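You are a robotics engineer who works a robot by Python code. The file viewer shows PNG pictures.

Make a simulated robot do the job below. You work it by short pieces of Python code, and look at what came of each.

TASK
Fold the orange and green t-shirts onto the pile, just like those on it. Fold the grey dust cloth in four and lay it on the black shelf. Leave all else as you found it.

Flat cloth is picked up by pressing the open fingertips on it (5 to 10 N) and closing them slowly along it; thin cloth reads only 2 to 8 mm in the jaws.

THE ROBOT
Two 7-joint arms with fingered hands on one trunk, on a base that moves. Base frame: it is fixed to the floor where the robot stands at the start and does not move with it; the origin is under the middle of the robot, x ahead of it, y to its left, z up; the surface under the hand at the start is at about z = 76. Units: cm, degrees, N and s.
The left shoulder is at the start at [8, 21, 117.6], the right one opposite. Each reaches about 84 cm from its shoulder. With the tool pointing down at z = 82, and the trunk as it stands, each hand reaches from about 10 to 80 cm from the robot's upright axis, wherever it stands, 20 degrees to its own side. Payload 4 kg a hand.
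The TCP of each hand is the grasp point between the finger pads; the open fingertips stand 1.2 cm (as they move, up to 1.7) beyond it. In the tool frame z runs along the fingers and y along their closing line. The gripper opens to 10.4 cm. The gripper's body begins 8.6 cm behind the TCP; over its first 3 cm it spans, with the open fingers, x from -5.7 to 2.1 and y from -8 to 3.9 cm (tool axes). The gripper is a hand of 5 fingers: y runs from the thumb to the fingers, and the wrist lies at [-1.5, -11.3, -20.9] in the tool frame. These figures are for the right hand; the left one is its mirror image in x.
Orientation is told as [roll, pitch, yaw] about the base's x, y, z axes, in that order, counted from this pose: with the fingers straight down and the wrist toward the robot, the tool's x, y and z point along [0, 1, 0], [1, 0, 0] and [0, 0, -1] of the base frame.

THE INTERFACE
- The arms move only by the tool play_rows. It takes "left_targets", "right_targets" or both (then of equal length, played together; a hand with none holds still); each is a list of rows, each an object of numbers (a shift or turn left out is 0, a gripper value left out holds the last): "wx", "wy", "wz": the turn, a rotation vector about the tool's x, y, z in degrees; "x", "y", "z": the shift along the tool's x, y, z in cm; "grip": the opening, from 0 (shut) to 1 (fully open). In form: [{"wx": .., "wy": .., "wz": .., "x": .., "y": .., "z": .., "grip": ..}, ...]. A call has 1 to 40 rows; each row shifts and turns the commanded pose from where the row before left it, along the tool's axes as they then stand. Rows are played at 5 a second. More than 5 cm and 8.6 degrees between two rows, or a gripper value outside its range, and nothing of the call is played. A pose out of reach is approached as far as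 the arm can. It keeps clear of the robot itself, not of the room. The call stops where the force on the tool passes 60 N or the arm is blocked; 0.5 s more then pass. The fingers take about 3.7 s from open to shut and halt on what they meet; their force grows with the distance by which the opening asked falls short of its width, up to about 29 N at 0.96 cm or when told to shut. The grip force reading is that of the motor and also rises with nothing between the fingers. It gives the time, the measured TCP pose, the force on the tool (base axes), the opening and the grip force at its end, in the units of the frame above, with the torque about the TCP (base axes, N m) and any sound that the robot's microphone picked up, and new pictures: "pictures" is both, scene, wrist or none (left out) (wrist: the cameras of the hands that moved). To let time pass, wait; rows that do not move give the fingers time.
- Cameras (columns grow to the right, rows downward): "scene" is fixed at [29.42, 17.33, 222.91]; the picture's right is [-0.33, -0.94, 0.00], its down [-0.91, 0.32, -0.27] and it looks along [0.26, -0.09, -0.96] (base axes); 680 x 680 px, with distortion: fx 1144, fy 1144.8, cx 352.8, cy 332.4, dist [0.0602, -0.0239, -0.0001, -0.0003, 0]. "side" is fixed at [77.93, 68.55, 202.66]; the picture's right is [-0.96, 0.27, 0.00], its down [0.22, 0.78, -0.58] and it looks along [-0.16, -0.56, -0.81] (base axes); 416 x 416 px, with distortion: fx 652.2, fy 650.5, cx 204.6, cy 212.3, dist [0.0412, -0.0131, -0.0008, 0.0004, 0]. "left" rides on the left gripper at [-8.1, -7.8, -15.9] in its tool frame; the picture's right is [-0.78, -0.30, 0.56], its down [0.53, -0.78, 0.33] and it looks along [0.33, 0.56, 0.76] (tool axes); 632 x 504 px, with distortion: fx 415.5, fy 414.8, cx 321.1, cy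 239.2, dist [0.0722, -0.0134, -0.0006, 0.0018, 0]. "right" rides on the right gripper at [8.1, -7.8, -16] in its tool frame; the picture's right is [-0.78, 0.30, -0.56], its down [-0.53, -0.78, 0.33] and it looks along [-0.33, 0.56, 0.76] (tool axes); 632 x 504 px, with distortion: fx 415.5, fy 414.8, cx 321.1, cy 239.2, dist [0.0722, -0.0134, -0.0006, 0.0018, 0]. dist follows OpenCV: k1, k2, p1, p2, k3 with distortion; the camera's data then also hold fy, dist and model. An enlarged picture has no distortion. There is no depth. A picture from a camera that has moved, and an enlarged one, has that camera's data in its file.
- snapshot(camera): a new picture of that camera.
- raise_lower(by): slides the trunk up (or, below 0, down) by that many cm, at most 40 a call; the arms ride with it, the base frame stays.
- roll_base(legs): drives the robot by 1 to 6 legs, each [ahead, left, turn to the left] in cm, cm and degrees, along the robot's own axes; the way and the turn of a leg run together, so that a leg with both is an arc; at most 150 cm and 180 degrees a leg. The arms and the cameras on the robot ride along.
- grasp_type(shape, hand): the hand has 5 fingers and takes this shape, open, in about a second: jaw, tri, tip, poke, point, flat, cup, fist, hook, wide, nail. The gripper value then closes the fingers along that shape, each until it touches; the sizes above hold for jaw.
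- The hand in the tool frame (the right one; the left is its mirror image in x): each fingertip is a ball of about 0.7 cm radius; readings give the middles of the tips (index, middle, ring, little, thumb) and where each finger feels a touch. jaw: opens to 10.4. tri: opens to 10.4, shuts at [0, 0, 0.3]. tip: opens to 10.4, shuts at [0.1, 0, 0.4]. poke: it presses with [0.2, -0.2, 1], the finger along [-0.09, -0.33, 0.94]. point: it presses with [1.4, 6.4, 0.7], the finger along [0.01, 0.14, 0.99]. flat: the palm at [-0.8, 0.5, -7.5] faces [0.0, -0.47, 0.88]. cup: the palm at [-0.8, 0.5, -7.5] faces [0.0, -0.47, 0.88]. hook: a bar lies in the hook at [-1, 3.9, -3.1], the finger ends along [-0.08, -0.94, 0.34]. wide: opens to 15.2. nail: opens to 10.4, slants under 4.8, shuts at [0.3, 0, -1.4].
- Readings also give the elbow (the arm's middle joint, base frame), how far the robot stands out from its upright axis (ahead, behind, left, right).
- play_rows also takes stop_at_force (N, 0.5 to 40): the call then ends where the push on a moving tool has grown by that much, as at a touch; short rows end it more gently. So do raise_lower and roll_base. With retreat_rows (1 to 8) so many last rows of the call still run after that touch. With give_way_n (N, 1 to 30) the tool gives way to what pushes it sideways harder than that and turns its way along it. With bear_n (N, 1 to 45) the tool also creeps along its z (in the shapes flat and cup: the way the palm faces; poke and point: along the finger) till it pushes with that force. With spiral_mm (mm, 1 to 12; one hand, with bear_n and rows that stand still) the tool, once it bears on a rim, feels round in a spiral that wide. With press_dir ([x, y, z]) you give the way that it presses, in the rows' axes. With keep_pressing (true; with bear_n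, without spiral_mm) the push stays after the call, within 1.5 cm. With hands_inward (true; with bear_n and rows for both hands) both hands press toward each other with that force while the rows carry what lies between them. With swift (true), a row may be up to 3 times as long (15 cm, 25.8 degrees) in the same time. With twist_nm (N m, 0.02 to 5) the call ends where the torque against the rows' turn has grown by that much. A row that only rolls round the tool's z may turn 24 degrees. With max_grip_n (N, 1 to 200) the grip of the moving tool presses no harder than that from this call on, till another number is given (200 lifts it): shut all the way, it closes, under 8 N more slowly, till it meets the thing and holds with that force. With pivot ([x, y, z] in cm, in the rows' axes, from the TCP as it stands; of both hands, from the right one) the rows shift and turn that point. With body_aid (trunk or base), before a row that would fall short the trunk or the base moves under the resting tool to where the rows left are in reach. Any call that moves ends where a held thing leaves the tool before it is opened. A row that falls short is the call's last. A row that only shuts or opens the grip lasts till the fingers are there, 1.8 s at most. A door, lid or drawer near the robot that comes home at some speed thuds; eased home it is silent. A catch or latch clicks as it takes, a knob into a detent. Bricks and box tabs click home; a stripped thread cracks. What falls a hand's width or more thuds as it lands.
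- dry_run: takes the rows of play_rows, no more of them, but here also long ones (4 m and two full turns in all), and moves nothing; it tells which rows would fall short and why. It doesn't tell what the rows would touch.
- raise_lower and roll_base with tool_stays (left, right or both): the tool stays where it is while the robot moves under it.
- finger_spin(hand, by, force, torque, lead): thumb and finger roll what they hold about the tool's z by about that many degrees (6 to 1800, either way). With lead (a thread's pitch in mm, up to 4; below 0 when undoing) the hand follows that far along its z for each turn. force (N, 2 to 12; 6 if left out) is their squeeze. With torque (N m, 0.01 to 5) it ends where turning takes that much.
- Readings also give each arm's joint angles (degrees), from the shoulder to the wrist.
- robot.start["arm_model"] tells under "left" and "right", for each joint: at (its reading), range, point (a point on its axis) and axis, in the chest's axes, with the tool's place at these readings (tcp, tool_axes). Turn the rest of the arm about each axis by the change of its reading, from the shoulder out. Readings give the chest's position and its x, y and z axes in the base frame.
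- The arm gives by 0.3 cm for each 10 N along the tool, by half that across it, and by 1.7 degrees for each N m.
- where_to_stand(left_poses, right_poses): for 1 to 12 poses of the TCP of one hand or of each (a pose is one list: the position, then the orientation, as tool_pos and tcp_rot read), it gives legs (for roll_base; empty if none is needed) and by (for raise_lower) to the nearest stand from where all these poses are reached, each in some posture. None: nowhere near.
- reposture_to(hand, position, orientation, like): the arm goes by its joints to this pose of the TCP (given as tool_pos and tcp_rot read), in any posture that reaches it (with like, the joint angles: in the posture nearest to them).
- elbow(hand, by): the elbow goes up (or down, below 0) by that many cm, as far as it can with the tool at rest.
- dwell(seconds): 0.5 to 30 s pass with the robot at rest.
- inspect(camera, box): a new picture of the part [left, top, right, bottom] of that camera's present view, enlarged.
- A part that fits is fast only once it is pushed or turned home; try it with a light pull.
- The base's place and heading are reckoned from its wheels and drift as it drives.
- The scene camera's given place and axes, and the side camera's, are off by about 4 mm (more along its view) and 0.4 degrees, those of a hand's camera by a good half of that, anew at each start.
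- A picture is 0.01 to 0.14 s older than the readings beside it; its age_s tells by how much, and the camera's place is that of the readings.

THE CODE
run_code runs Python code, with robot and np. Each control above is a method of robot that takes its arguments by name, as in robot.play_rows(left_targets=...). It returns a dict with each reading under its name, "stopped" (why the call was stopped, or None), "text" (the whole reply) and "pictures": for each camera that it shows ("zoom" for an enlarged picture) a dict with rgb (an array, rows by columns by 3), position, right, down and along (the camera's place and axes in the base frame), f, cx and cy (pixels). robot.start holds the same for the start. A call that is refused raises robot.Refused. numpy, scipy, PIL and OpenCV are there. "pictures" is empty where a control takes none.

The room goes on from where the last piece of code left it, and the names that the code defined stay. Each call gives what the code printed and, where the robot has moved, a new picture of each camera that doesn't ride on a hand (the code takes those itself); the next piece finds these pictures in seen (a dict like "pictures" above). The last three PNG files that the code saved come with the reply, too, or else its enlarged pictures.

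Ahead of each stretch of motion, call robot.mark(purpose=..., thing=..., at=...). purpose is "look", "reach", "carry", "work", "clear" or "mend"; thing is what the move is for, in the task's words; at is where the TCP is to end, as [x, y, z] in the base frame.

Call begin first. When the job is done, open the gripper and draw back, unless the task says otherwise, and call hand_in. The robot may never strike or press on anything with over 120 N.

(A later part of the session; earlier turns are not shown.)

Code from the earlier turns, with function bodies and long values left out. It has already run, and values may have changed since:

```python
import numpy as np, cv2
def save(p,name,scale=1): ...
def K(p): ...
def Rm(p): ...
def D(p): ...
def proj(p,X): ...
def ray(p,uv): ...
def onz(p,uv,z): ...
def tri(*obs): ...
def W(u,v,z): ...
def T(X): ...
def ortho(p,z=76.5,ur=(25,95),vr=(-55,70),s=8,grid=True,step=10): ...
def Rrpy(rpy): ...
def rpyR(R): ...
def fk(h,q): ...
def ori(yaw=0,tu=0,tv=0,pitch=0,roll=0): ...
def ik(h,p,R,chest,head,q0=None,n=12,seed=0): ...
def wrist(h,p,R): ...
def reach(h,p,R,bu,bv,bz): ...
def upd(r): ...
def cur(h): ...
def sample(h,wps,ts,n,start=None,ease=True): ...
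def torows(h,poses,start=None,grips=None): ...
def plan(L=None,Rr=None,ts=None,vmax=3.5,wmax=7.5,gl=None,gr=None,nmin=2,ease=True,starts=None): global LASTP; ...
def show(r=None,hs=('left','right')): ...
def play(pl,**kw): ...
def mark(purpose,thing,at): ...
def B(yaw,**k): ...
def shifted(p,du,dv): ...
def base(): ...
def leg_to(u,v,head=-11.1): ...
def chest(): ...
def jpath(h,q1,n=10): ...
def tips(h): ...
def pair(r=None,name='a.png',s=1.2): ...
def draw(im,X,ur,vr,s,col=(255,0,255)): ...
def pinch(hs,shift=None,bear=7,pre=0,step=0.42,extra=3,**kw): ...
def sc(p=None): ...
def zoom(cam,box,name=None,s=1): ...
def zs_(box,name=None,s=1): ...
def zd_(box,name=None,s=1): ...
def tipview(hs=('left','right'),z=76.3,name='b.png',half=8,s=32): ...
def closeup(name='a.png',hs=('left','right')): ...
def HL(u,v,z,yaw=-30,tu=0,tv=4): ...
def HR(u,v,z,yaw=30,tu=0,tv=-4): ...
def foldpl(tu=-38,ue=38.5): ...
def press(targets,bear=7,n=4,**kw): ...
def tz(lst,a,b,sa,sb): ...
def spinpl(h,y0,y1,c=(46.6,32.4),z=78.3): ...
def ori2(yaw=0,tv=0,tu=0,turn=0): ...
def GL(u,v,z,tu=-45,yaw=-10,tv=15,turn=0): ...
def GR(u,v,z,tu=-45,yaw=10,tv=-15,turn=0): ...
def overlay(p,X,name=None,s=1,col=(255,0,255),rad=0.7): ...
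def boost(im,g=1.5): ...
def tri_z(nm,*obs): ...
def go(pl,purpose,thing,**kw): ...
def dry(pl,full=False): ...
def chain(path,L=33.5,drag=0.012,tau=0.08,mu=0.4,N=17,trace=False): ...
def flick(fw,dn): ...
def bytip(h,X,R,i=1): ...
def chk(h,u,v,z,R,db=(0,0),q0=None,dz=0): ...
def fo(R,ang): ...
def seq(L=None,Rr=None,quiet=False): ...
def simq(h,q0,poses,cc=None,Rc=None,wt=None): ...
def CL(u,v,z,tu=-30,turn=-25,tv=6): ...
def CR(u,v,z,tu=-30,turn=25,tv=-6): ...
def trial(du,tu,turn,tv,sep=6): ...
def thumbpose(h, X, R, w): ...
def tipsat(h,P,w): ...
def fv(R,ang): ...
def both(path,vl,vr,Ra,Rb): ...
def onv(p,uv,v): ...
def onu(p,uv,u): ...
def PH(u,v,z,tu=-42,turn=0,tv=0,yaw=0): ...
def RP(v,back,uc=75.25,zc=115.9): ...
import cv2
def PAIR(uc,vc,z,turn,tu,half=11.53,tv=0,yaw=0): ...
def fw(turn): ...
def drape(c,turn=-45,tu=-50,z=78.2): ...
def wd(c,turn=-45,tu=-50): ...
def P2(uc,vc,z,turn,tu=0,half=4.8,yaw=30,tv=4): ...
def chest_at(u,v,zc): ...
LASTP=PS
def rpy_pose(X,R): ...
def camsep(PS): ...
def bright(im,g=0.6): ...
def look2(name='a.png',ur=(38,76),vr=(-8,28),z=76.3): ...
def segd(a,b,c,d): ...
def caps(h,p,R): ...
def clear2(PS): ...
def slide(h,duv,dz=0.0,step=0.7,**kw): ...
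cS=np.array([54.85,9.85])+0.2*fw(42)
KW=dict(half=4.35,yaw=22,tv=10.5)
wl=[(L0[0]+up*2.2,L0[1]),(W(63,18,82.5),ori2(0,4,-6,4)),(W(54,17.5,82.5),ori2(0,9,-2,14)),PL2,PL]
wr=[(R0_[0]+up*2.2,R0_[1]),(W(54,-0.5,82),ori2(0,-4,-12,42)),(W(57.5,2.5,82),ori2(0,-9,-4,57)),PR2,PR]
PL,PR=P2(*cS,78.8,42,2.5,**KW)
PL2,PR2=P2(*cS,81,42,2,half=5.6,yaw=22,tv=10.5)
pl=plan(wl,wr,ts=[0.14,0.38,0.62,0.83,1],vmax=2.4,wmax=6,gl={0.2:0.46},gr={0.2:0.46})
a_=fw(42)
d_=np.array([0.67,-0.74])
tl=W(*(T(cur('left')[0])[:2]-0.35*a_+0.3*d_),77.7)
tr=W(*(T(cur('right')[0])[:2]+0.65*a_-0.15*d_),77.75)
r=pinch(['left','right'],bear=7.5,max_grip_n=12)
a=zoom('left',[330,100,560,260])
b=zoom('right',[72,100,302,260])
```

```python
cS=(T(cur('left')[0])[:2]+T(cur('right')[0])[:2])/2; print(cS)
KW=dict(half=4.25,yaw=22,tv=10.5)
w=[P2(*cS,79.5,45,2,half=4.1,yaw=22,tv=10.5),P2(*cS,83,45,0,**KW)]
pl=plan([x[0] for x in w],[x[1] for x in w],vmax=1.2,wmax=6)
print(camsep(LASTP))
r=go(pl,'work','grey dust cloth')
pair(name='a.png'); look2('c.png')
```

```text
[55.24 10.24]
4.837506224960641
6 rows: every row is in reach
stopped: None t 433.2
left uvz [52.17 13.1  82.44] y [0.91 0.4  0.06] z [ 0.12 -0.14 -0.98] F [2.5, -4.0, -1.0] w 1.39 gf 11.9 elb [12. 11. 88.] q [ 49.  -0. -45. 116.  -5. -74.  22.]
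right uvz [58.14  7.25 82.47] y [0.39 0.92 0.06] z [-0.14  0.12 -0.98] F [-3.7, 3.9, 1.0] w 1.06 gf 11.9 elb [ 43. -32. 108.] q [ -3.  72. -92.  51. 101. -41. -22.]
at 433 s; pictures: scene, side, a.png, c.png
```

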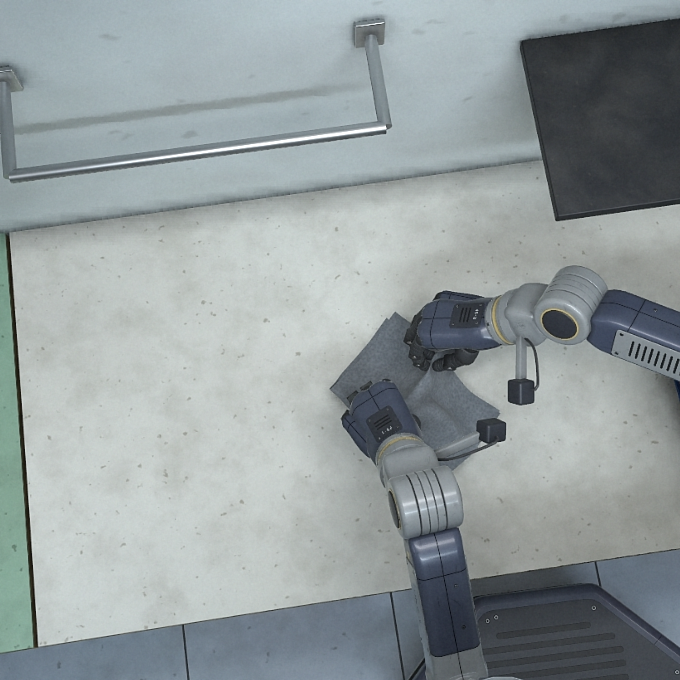

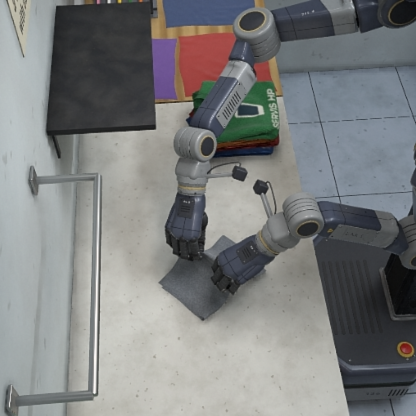

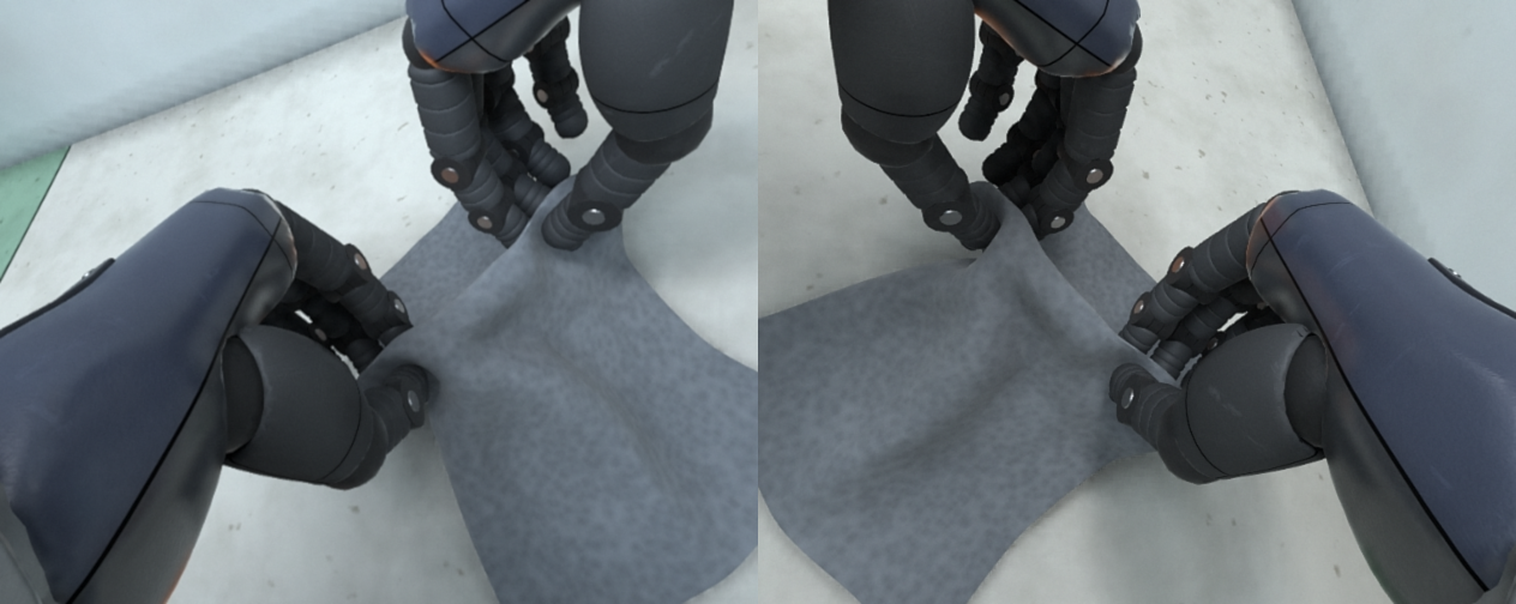

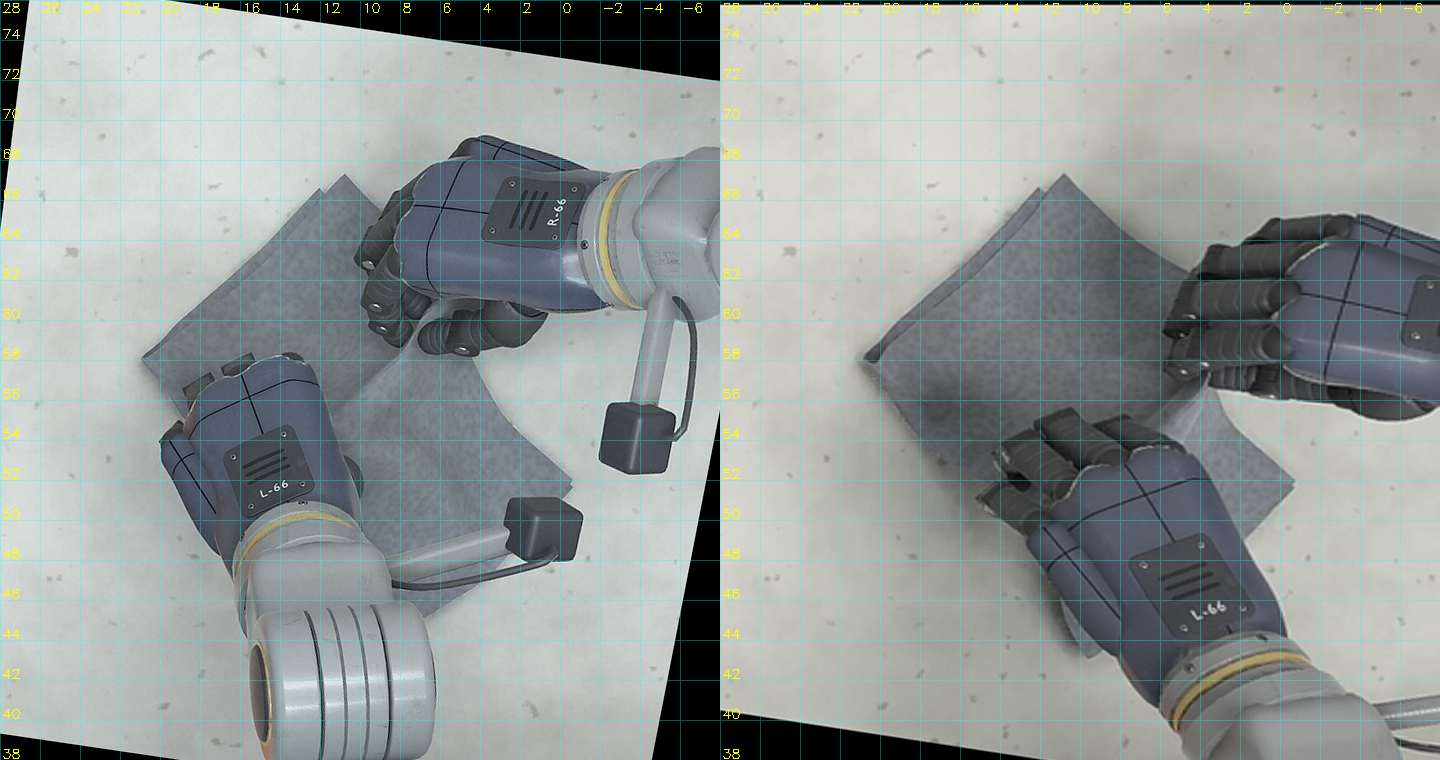

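```python
pd=zd_([20,0,180,160]); ps=zs_([490,10,680,240])
save(np.hstack([ortho(p,110.4,(58,92),(-48,2),14,step=2) for p in (ps,pd)]),'a.png')
KW=dict(half=3.95,yaw=22,tv=12)
def Q(u,v,z,turn,tu,dz=0): return P2(u,v,z-dz,turn,tu,**KW)
print(camsep({'left':[Q(50,0,90,0,0)[0]],'right':[Q(50,0,90,0,0)[1]]}))
for zt_,dz in [(98,27),(101,24),(104,21)]:
  for uu in (57,59):
    w=[Q(*cS,88,45,0),Q(55.5,9.5,92,42,-5),Q(56.5,3,(92+zt_)/2+1,22,-15),Q(uu,-6,zt_,3,-25)]
    w2=[Q(66,-15,125.3,0,-30,dz),Q(80,-20,125,0,-35,dz),Q(81,-20,122.3,0,-36,dz),Q(77,-20,117.5,0,-42,dz),Q(73,-20,114,0,-47,dz),Q(70.2,-20,112.7,0,-48,dz),Q(70.2,-20,113.5,0,-48,dz),Q(65,-20,114,0,-48,dz),Q(58,-20,117,0,-40,dz)]
    print(zt_,dz,uu,seq([x[0] for x in w+w2],[x[1] for x in w+w2],quiet=True)[:260])
```

```text
5.557257131345656
98 27 57 every row is in reach
98 27 59 every row is in reach
101 24 57 every row is in reach
101 24 59 every row is in reach
104 21 57 every row is in reach
104 21 59 every row is in reach
at 433 s; pictures: scene, side, a.png
```

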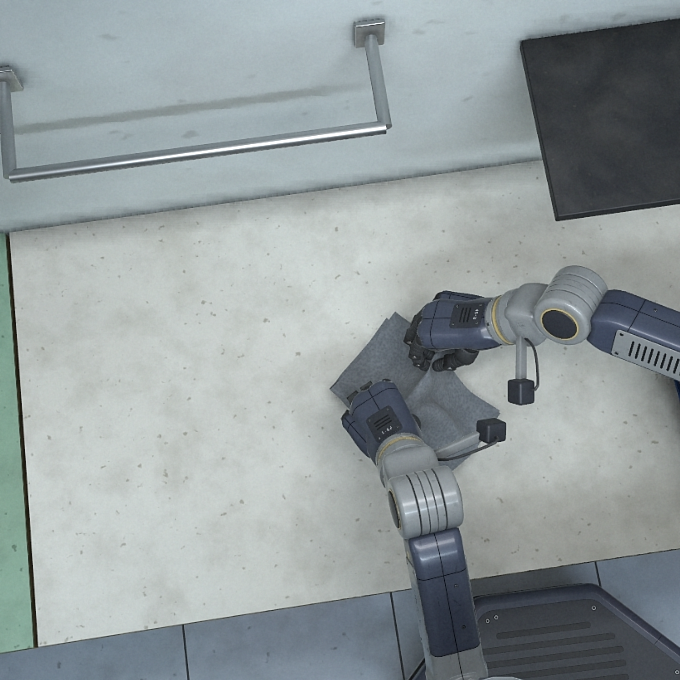

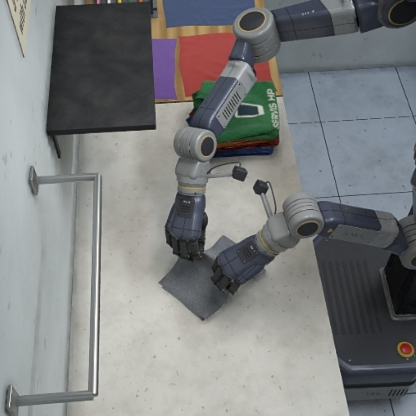

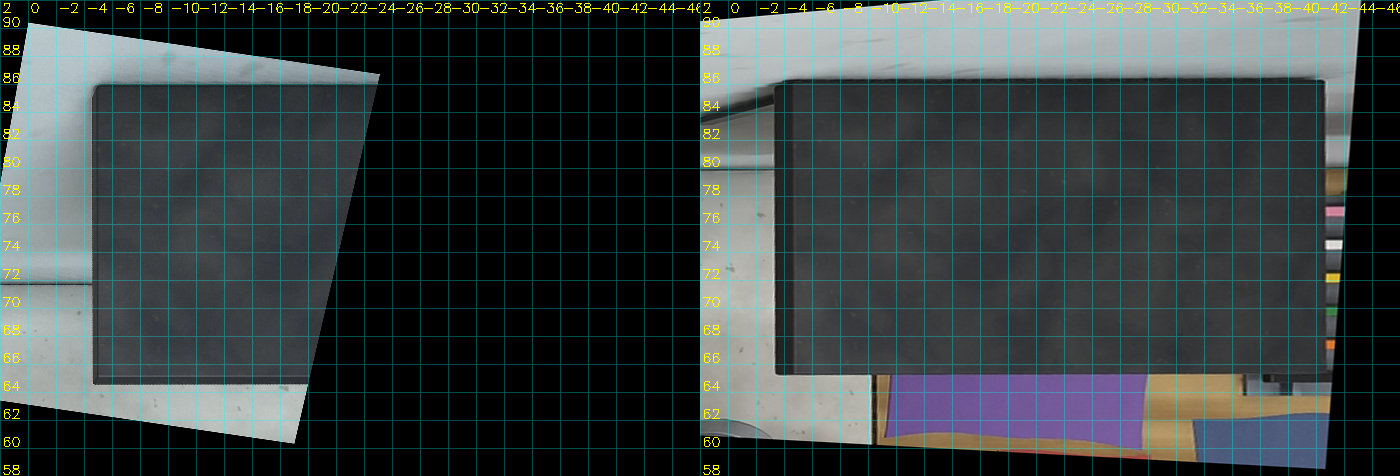

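```python
def shelfclear(PS):
    m=1e9; lo=np.array([65.2,-42.6,108.6]); hi=np.array([86.2,-4.9,110.4])
    for h in PS:
        for p,R in PS[h]:
            cs=caps(h,p,R); cs.append((cs[2][0],cs[2][0],6.5))
            for a,b,r in cs:
                for t in np.linspace(0,1,5):
                    X=T(a+(b-a)*t); m=min(m,np.linalg.norm(np.maximum(0,np.maximum(lo-X,X-hi)))-r)
    return m
w=[Q(54.8,10.2,87.5,44,-1),Q(54.3,9,92,38,-6),Q(55,3,97,20,-15),Q(56.5,-5,101,3,-25)]
pl=plan([x[0] for x in w],[x[1] for x in w],ts=[0.22,0.42,0.72,1],vmax=2.2,wmax=5)
print(shelfclear(LASTP),camsep(LASTP))
assert shelfclear(LASTP)>2
r=go(pl,'work','grey dust cloth')
pair(name='a.png')
```

```text
1.9565427948235214 5.239940804487827
Traceback (most recent call last):
  File "code208", line 14, in <module>
    assert shelfclear(LASTP)>2
           ^^^^^^^^^^^^^^^^^^^
AssertionError
at 433 s; pictures: none, as the robot has not moved
```

```python
w=[Q(54.2,10.4,87.5,42,-2),Q(53.3,9.2,92,35,-8),Q(54.5,3,97,18,-16),Q(56.5,-5,101,3,-25)]
pl=plan([x[0] for x in w],[x[1] for x in w],ts=[0.22,0.42,0.72,1],vmax=2.2,wmax=5)
print(shelfclear(LASTP),camsep(LASTP))
assert shelfclear(LASTP)>2.5
r=go(pl,'work','grey dust cloth')
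pair(name='a.png')
```

```text
2.975876231251606 5.244962435475811
18 rows: every row is in reach
stopped: None t 437.5
left uvz [ 56.32  -1.08 100.95] y [ 0.83 -0.33  0.46] z [ 0.42 -0.18 -0.89] F [0.4, 0.4, -1.4] w 1.39 gf 12.4 elb [25. 20. 90.] q [ 35.  29. -49. 125.  20. -76.  11.]
right uvz [ 56.8   -9.18 101.07] y [0.78 0.41 0.47] z [ 0.41  0.23 -0.88] F [2.3, 0.0, 0.4] w 0.95 gf 11.9 elb [ 37. -50. 113.] q [ 35.  82. -93. 116.  23. -57.  72.]
at 438 s; pictures: scene, side, a.png
```

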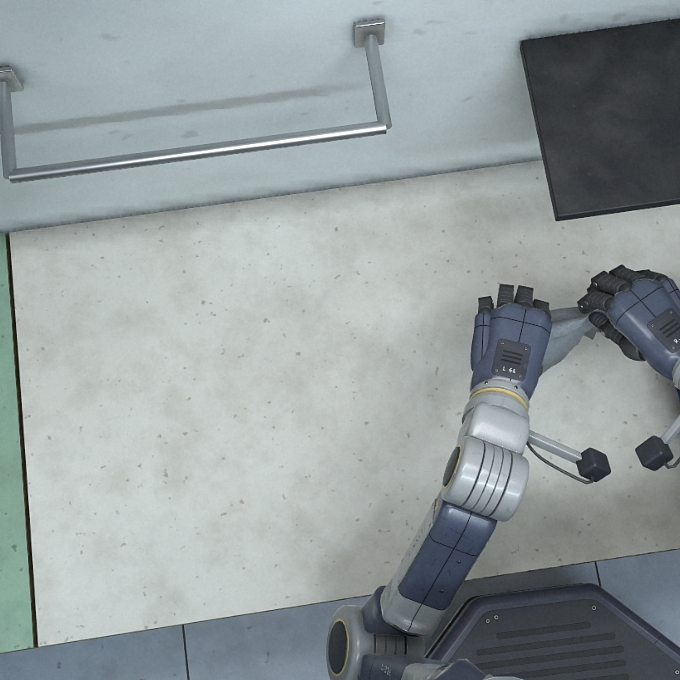

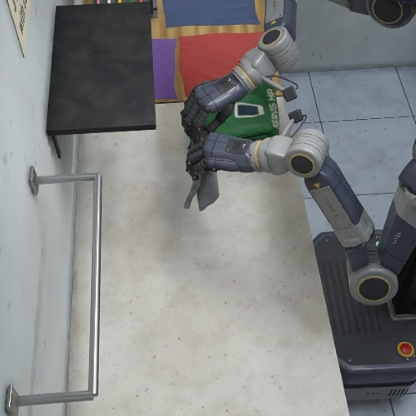

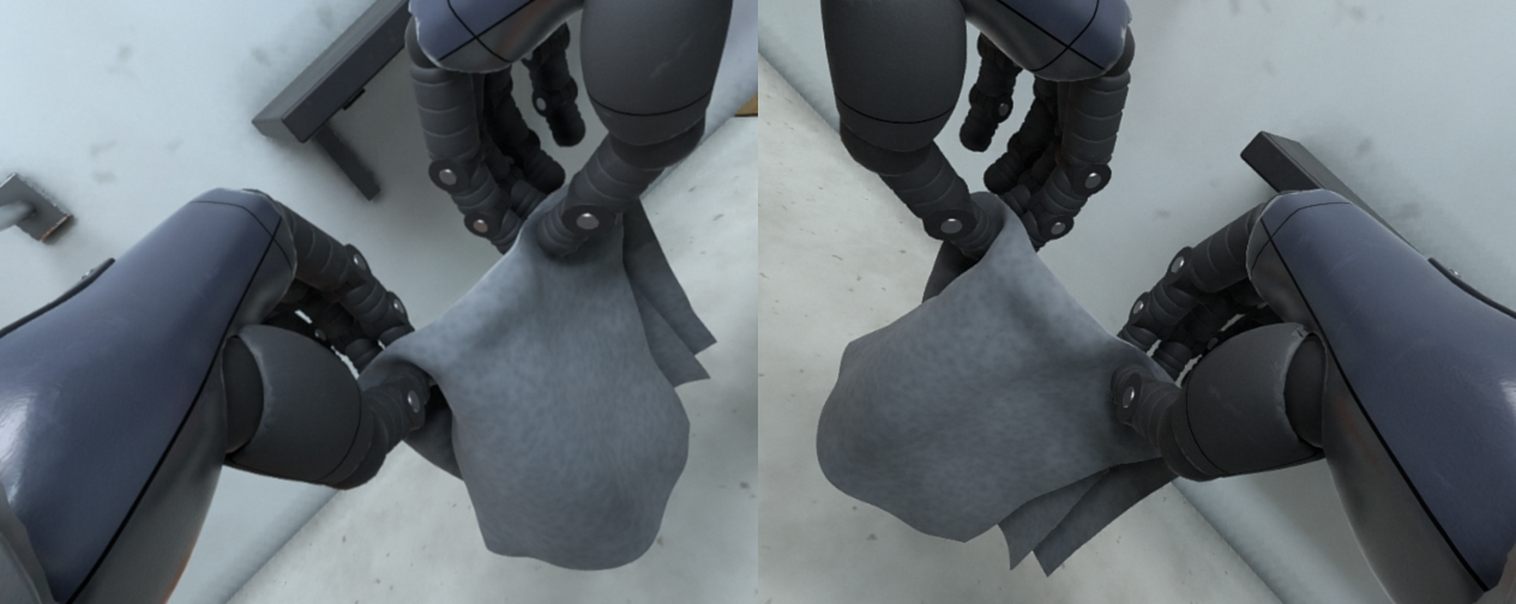

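```python
a=zd_([165,120,265,220]); b=zs_([510,260,650,400])
save(np.hstack([bright(cv2.resize(a['rgb'],(680,680)),0.7),bright(b['rgb'],0.7)]),'a.png',1.1)
A=zoom('left',[310,130,632,504]); B_=zoom('right',[20,130,380,504])
hA=min(A['rgb'].shape[0],B_['rgb'].shape[0])
save(np.hstack([bright(A['rgb'][:hA]),bright(B_['rgb'][:hA])]),'b.png',1.4)
print(A['rgb'].shape,B_['rgb'].shape)
```

```text
(504, 632, 3) (504, 632, 3)
at 439 s; pictures: a.png, b.png
```

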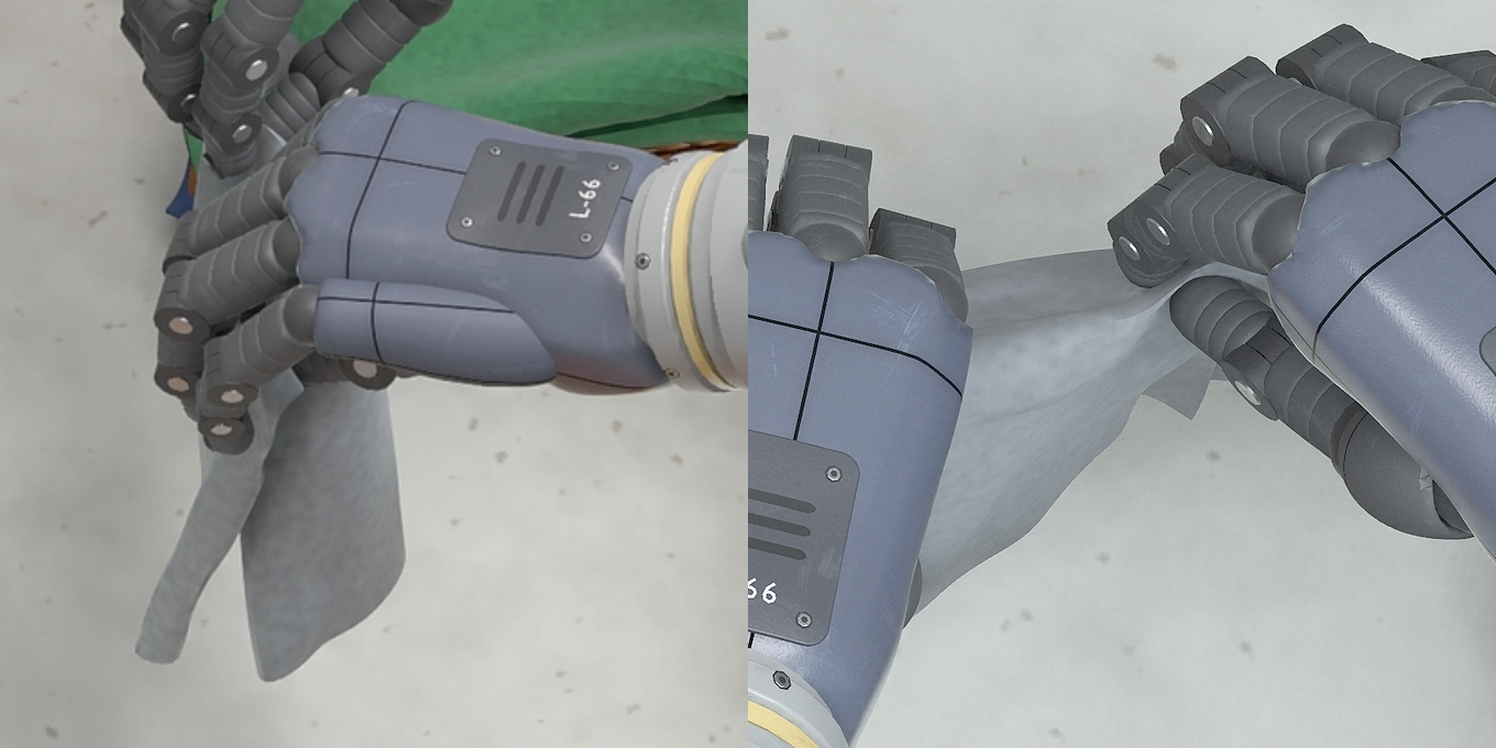

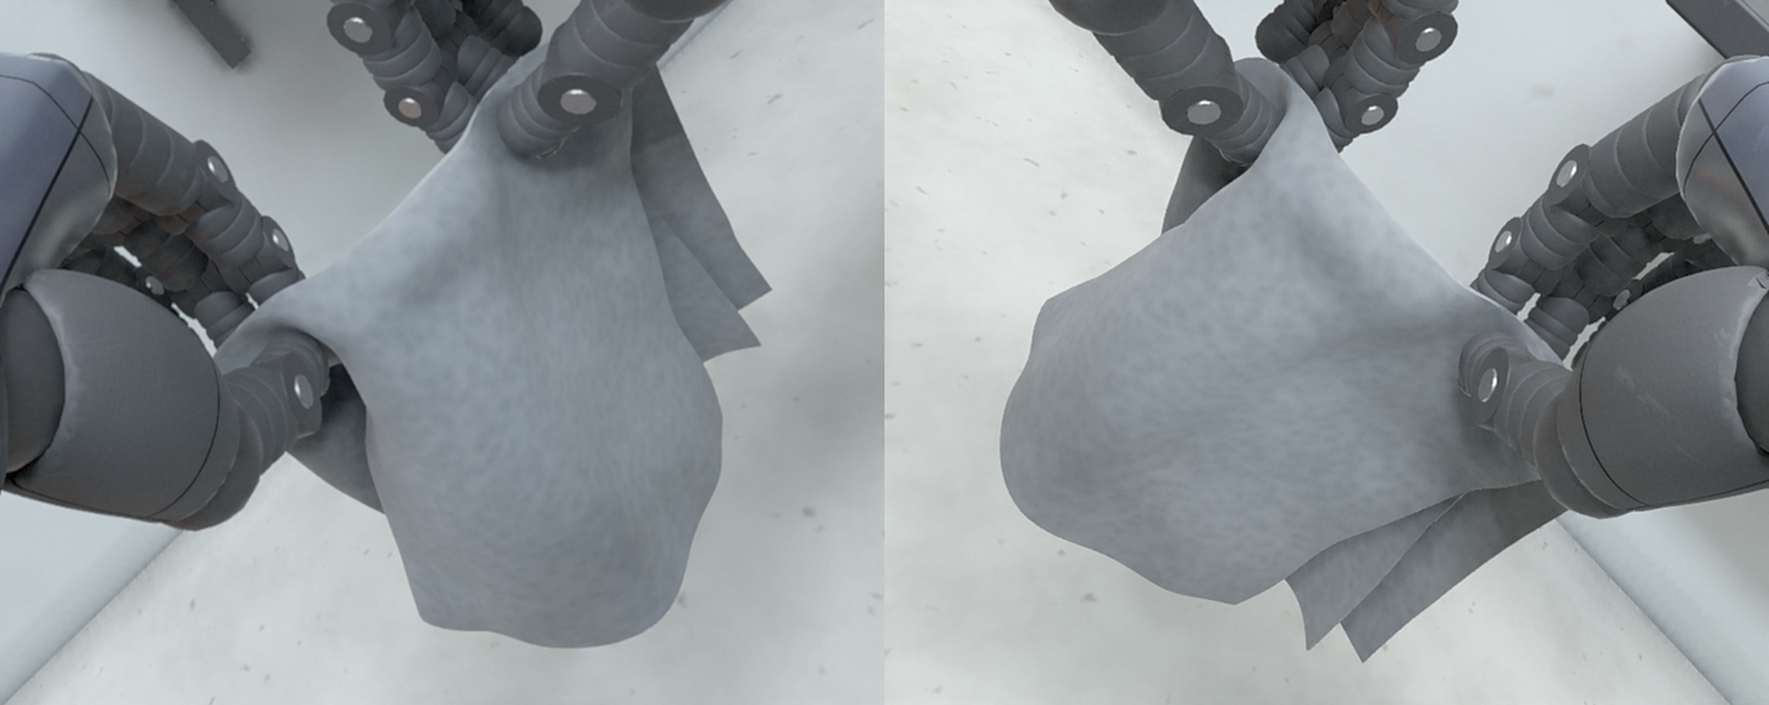

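```python
tz([('D',(422,622),(1047-885,299)),('C',(722,430),(1236-885,604)),('C2',(700,365),(1236-885,604)),("B'",(760,346),(1308-885,650)),('B',(771,290),(1363-885,662))],A,B_,1.4,1.4)
print(T(cur('left')[0]),T(cur('right')[0]))
```

```text
D [56.53  1.56 90.57] [0.3, 0.3]
C [56.58 -9.12 87.61] [0.46, 0.46]
C2 [54.41 -9.06 92.08] [0.3, 0.3]
B' [ 56.65 -11.62  88.88] [0.31, 0.31]
B [ 56.91 -12.96  90.02] [0.31, 0.31]
[ 56.32  -1.08 100.95] [ 56.8   -9.18 101.07]
at 439 s; pictures: none, as the robot has not moved
```

```python
print(shelfclear({h:[(cur(h)[0]+np.array([0,0,k]),cur(h)[1]) for k in range(0,27,2)] for h in ('left','right')}))
mark('carry','grey dust cloth',cur('right')[0]+np.array([0,0,25.5]))
r=upd(robot.raise_lower(by=25.5)); show(r,['left','right'])
a,b=pair(name='a.png')
```

```text
3.9641254256901406
stopped: None t 442.2
left uvz [ 56.31  -1.08 126.38] y [ 0.83 -0.32  0.46] z [ 0.42 -0.18 -0.89] F [1.0, -1.4, -1.0] w 1.39 gf 12.0 elb [ 25.  20. 116.] q [ 35.  29. -49. 125.  19. -76.  11.]
right uvz [ 56.8   -9.22 126.47] y [0.79 0.41 0.47] z [ 0.41  0.23 -0.88] F [2.2, 0.7, -0.1] w 0.95 gf 11.6 elb [ 37. -50. 139.] q [ 35.  82. -93. 117.  23. -57.  72.]
at 442 s; pictures: scene, side, a.png
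```

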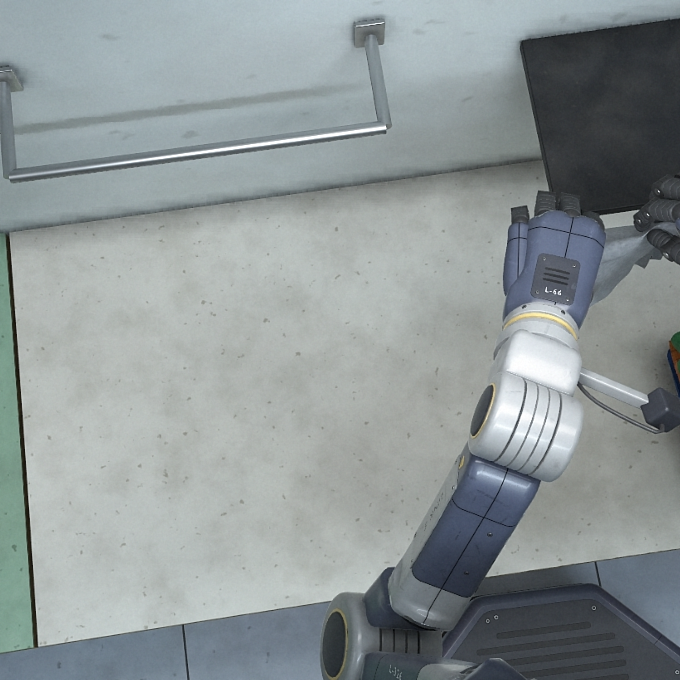

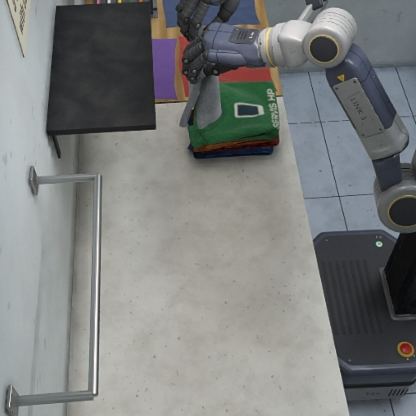

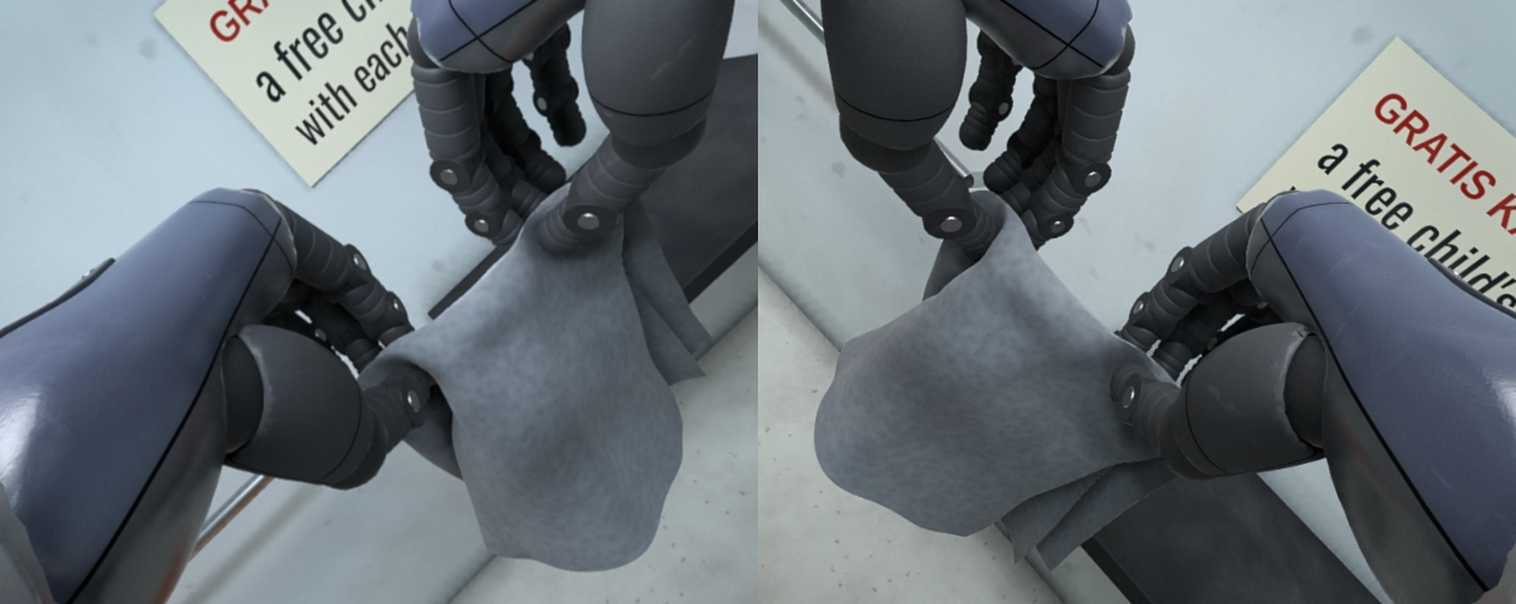

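```python
tz([('sign corner',(313,187),(1237-758,209))],a,b,1.2,1.2)
print('shelf back-left (left cam on z=110.4)',T(onz(a,[np.array([429,315])/1.2],110.4)[0]))
print('shelf front edge',[np.round(T(onz(a,[np.array(x)/1.2],110.4)[0]),1) for x in [(690,283),(757,216)]],[np.round(T(onz(b,[np.array(x)/1.2],110.4)[0]),1) for x in [(1095-758,545),(1155-758,603)]])
print('shelf back edge',[np.round(T(onz(b,[np.array(x)/1.2],110.4)[0]),1) for x in [(1255-758,478),(1385-758,603)]])
VS=-17
w=[Q(64,-10,126.6,1,-30),Q(76,-16,126.4,0,-40),Q(81.8,VS,125.4,0,-44)]
w2=[Q(80.6,VS,122.8,0,-44),Q(76.4,VS,118.2,0,-46),Q(72.2,VS,114.4,0,-48),Q(69,VS,112.9,0,-49),Q(69,VS,113.7,0,-49),Q(64,VS,114,0,-49),Q(58,VS,117,0,-40)]
seq([x[0] for x in w+w2],[x[1] for x in w+w2])
for P in [w[-1]]+w2[:4]:
    print([ (round(float(max(T(x)[0]+r for a_,b_,r in caps(h,*p) for x in (a_,b_))),1)) for h,p in zip(('left','right'),P)], round(float(shelfclear({'left':[P[0]],'right':[P[1]]})),1))
```

```text
sign corner [ 85.83  -5.1  127.85] [0.22, 0.22]
shelf back-left (left cam on z=110.4) [ 84.23  -4.95 110.4 ]
shelf front edge [array([ 64.6, -18.2, 110.4]), array([ 65. , -24.4, 110.4])] [array([ 65.1, -15.2, 110.4]), array([ 65.7, -20.5, 110.4])]
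shelf back edge [array([ 85.3, -24.9, 110.4]), array([ 86.9, -41.4, 110.4])]
every row is in reach
[85.8, 85.8] 12.1
[84.6, 84.6] 9.5
[80.4, 80.4] 4.9
[76.1, 76.1] 1.0
[72.9, 72.9] -0.5
at 443 s; pictures: scene, side
```

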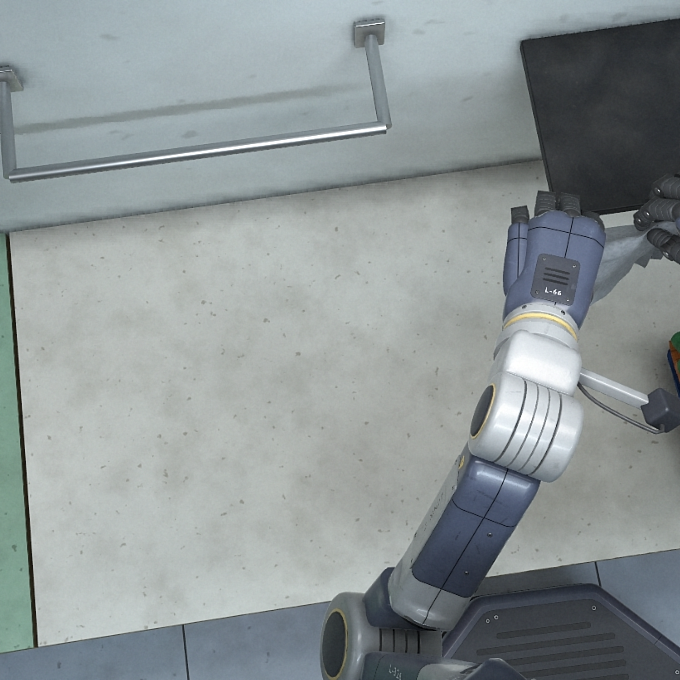

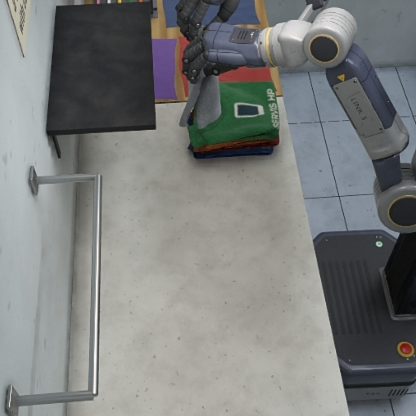

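```python
w=[Q(64,-10,126.6,1,-30),Q(75.5,-16,126.4,0,-40),Q(81.3,VS,125.5,0,-44)]
pl=plan([x[0] for x in w],[x[1] for x in w],ts=[0.3,0.7,1],vmax=2.4,wmax=5)
r=go(pl,'carry','grey dust cloth')
pair(name='a.png')
a=zd_([20,0,180,160]); b=zs_([490,0,680,190])
save(np.hstack([bright(cv2.resize(a['rgb'],(680,680)),0.7),bright(b['rgb'],0.7)]),'b.png',1.1)
```

```text
19 rows: every row is in reach
stopped: None t 447.7
left uvz [ 81.32 -13.1  125.55] y [ 0.61 -0.37  0.7 ] z [ 0.68 -0.21 -0.7 ] F [0.1, 0.2, -2.2] w 1.39 gf 12.1 elb [ 37.  14. 124.] q [  5.  53. -44.  63.   6. -25.  21.]
right uvz [ 81.26 -20.93 125.58] y [0.62 0.36 0.7 ] z [ 0.68  0.21 -0.71] F [1.1, -1.9, 0.4] w 0.95 gf 12.4 elb [ 36. -49. 134.] q [ 34.  73. -87.  68.   7. -12.  60.]
at 448 s; pictures: scene, side, a.png, b.png
```

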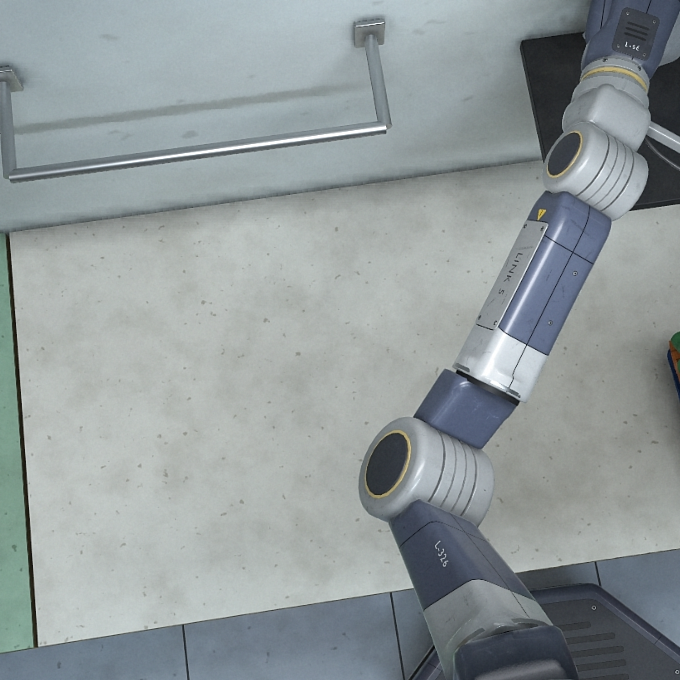

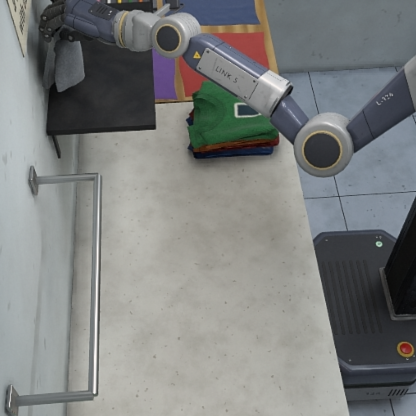

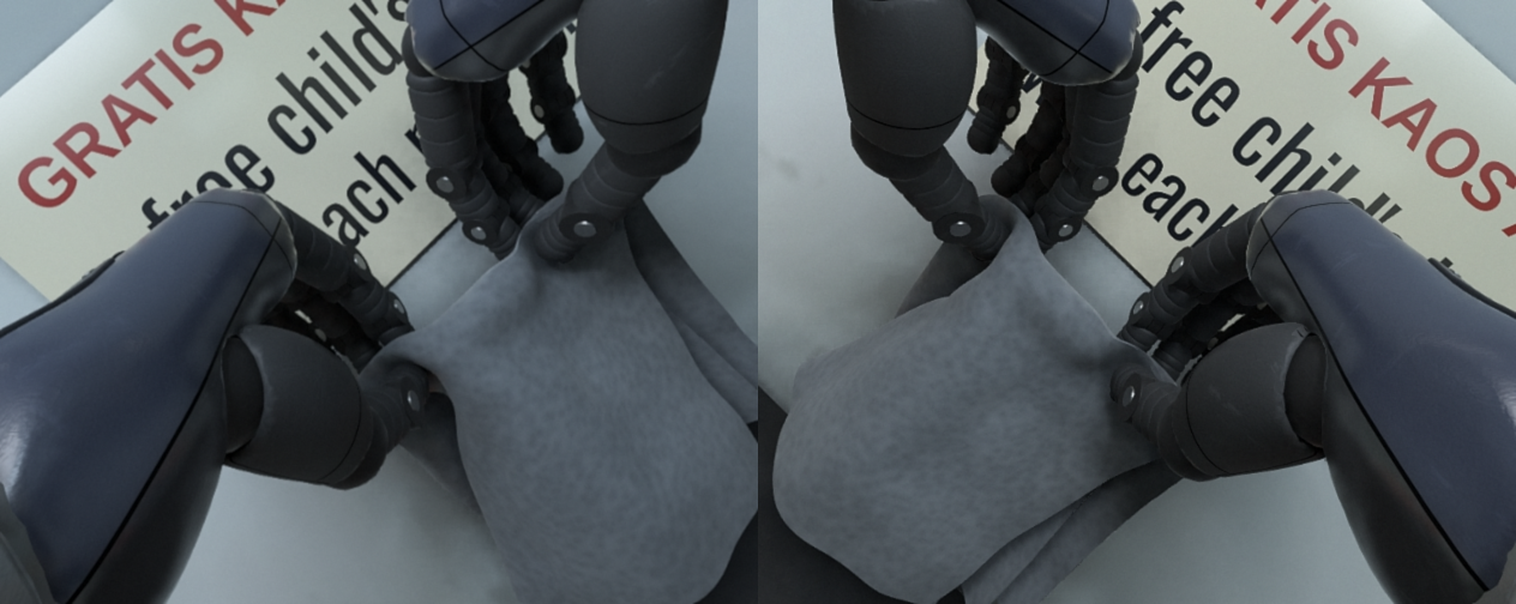

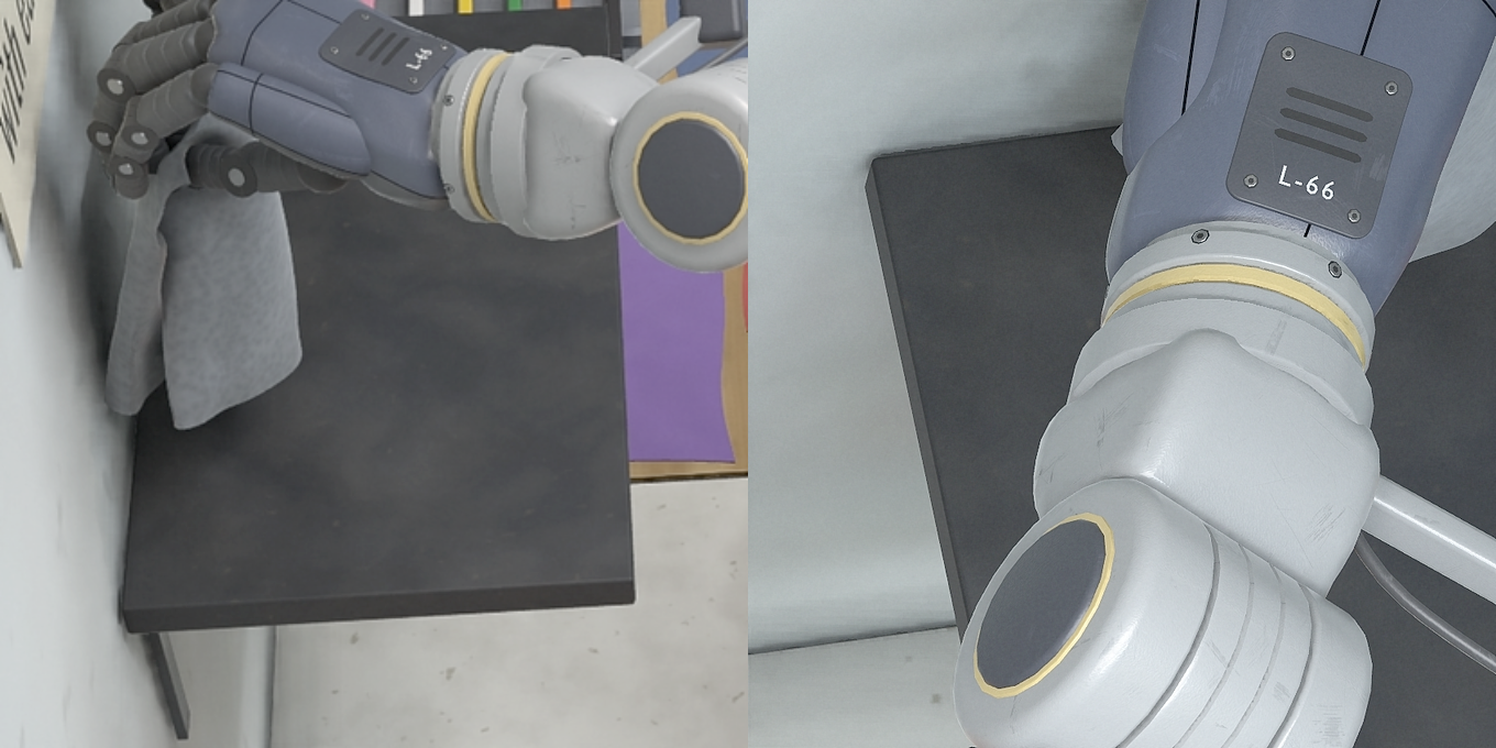

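```python
w=[Q(80.2,VS,123.0,0,-44),Q(77.6,VS,120.9,0,-45),Q(75.2,VS,119.0,0,-46)]
pl=plan([x[0] for x in w],[x[1] for x in w],vmax=1.3,wmax=5)
r=go(pl,'carry','grey dust cloth')
def look3():
    pair(name='a.png')
    a=zd_([35,0,165,130]); b=zs_([510,0,680,170])
    save(np.hstack([bright(cv2.resize(a['rgb'],(680,680)),0.7),bright(b['rgb'],0.7)]),'b.png',1.1)
look3()
```

```text
10 rows: every row is in reach
stopped: None t 451.3
left uvz [ 75.09 -12.95 119.02] y [ 0.59 -0.36  0.72] z [ 0.7  -0.21 -0.68] F [1.3, 1.2, -0.8] w 1.39 gf 12.4 elb [ 30.  14. 117.] q [  5.  35. -38.  74. -10. -21.  23.]
right uvz [ 75.15 -20.9  118.96] y [0.59 0.37 0.72] z [ 0.7   0.21 -0.68] F [2.2, -1.0, 0.9] w 0.95 gf 12.1 elb [ 30. -48. 124.] q [ 43.  52. -82.  79.  -8. -12.  52.]
at 451 s; pictures: scene, side, a.png, b.png
```

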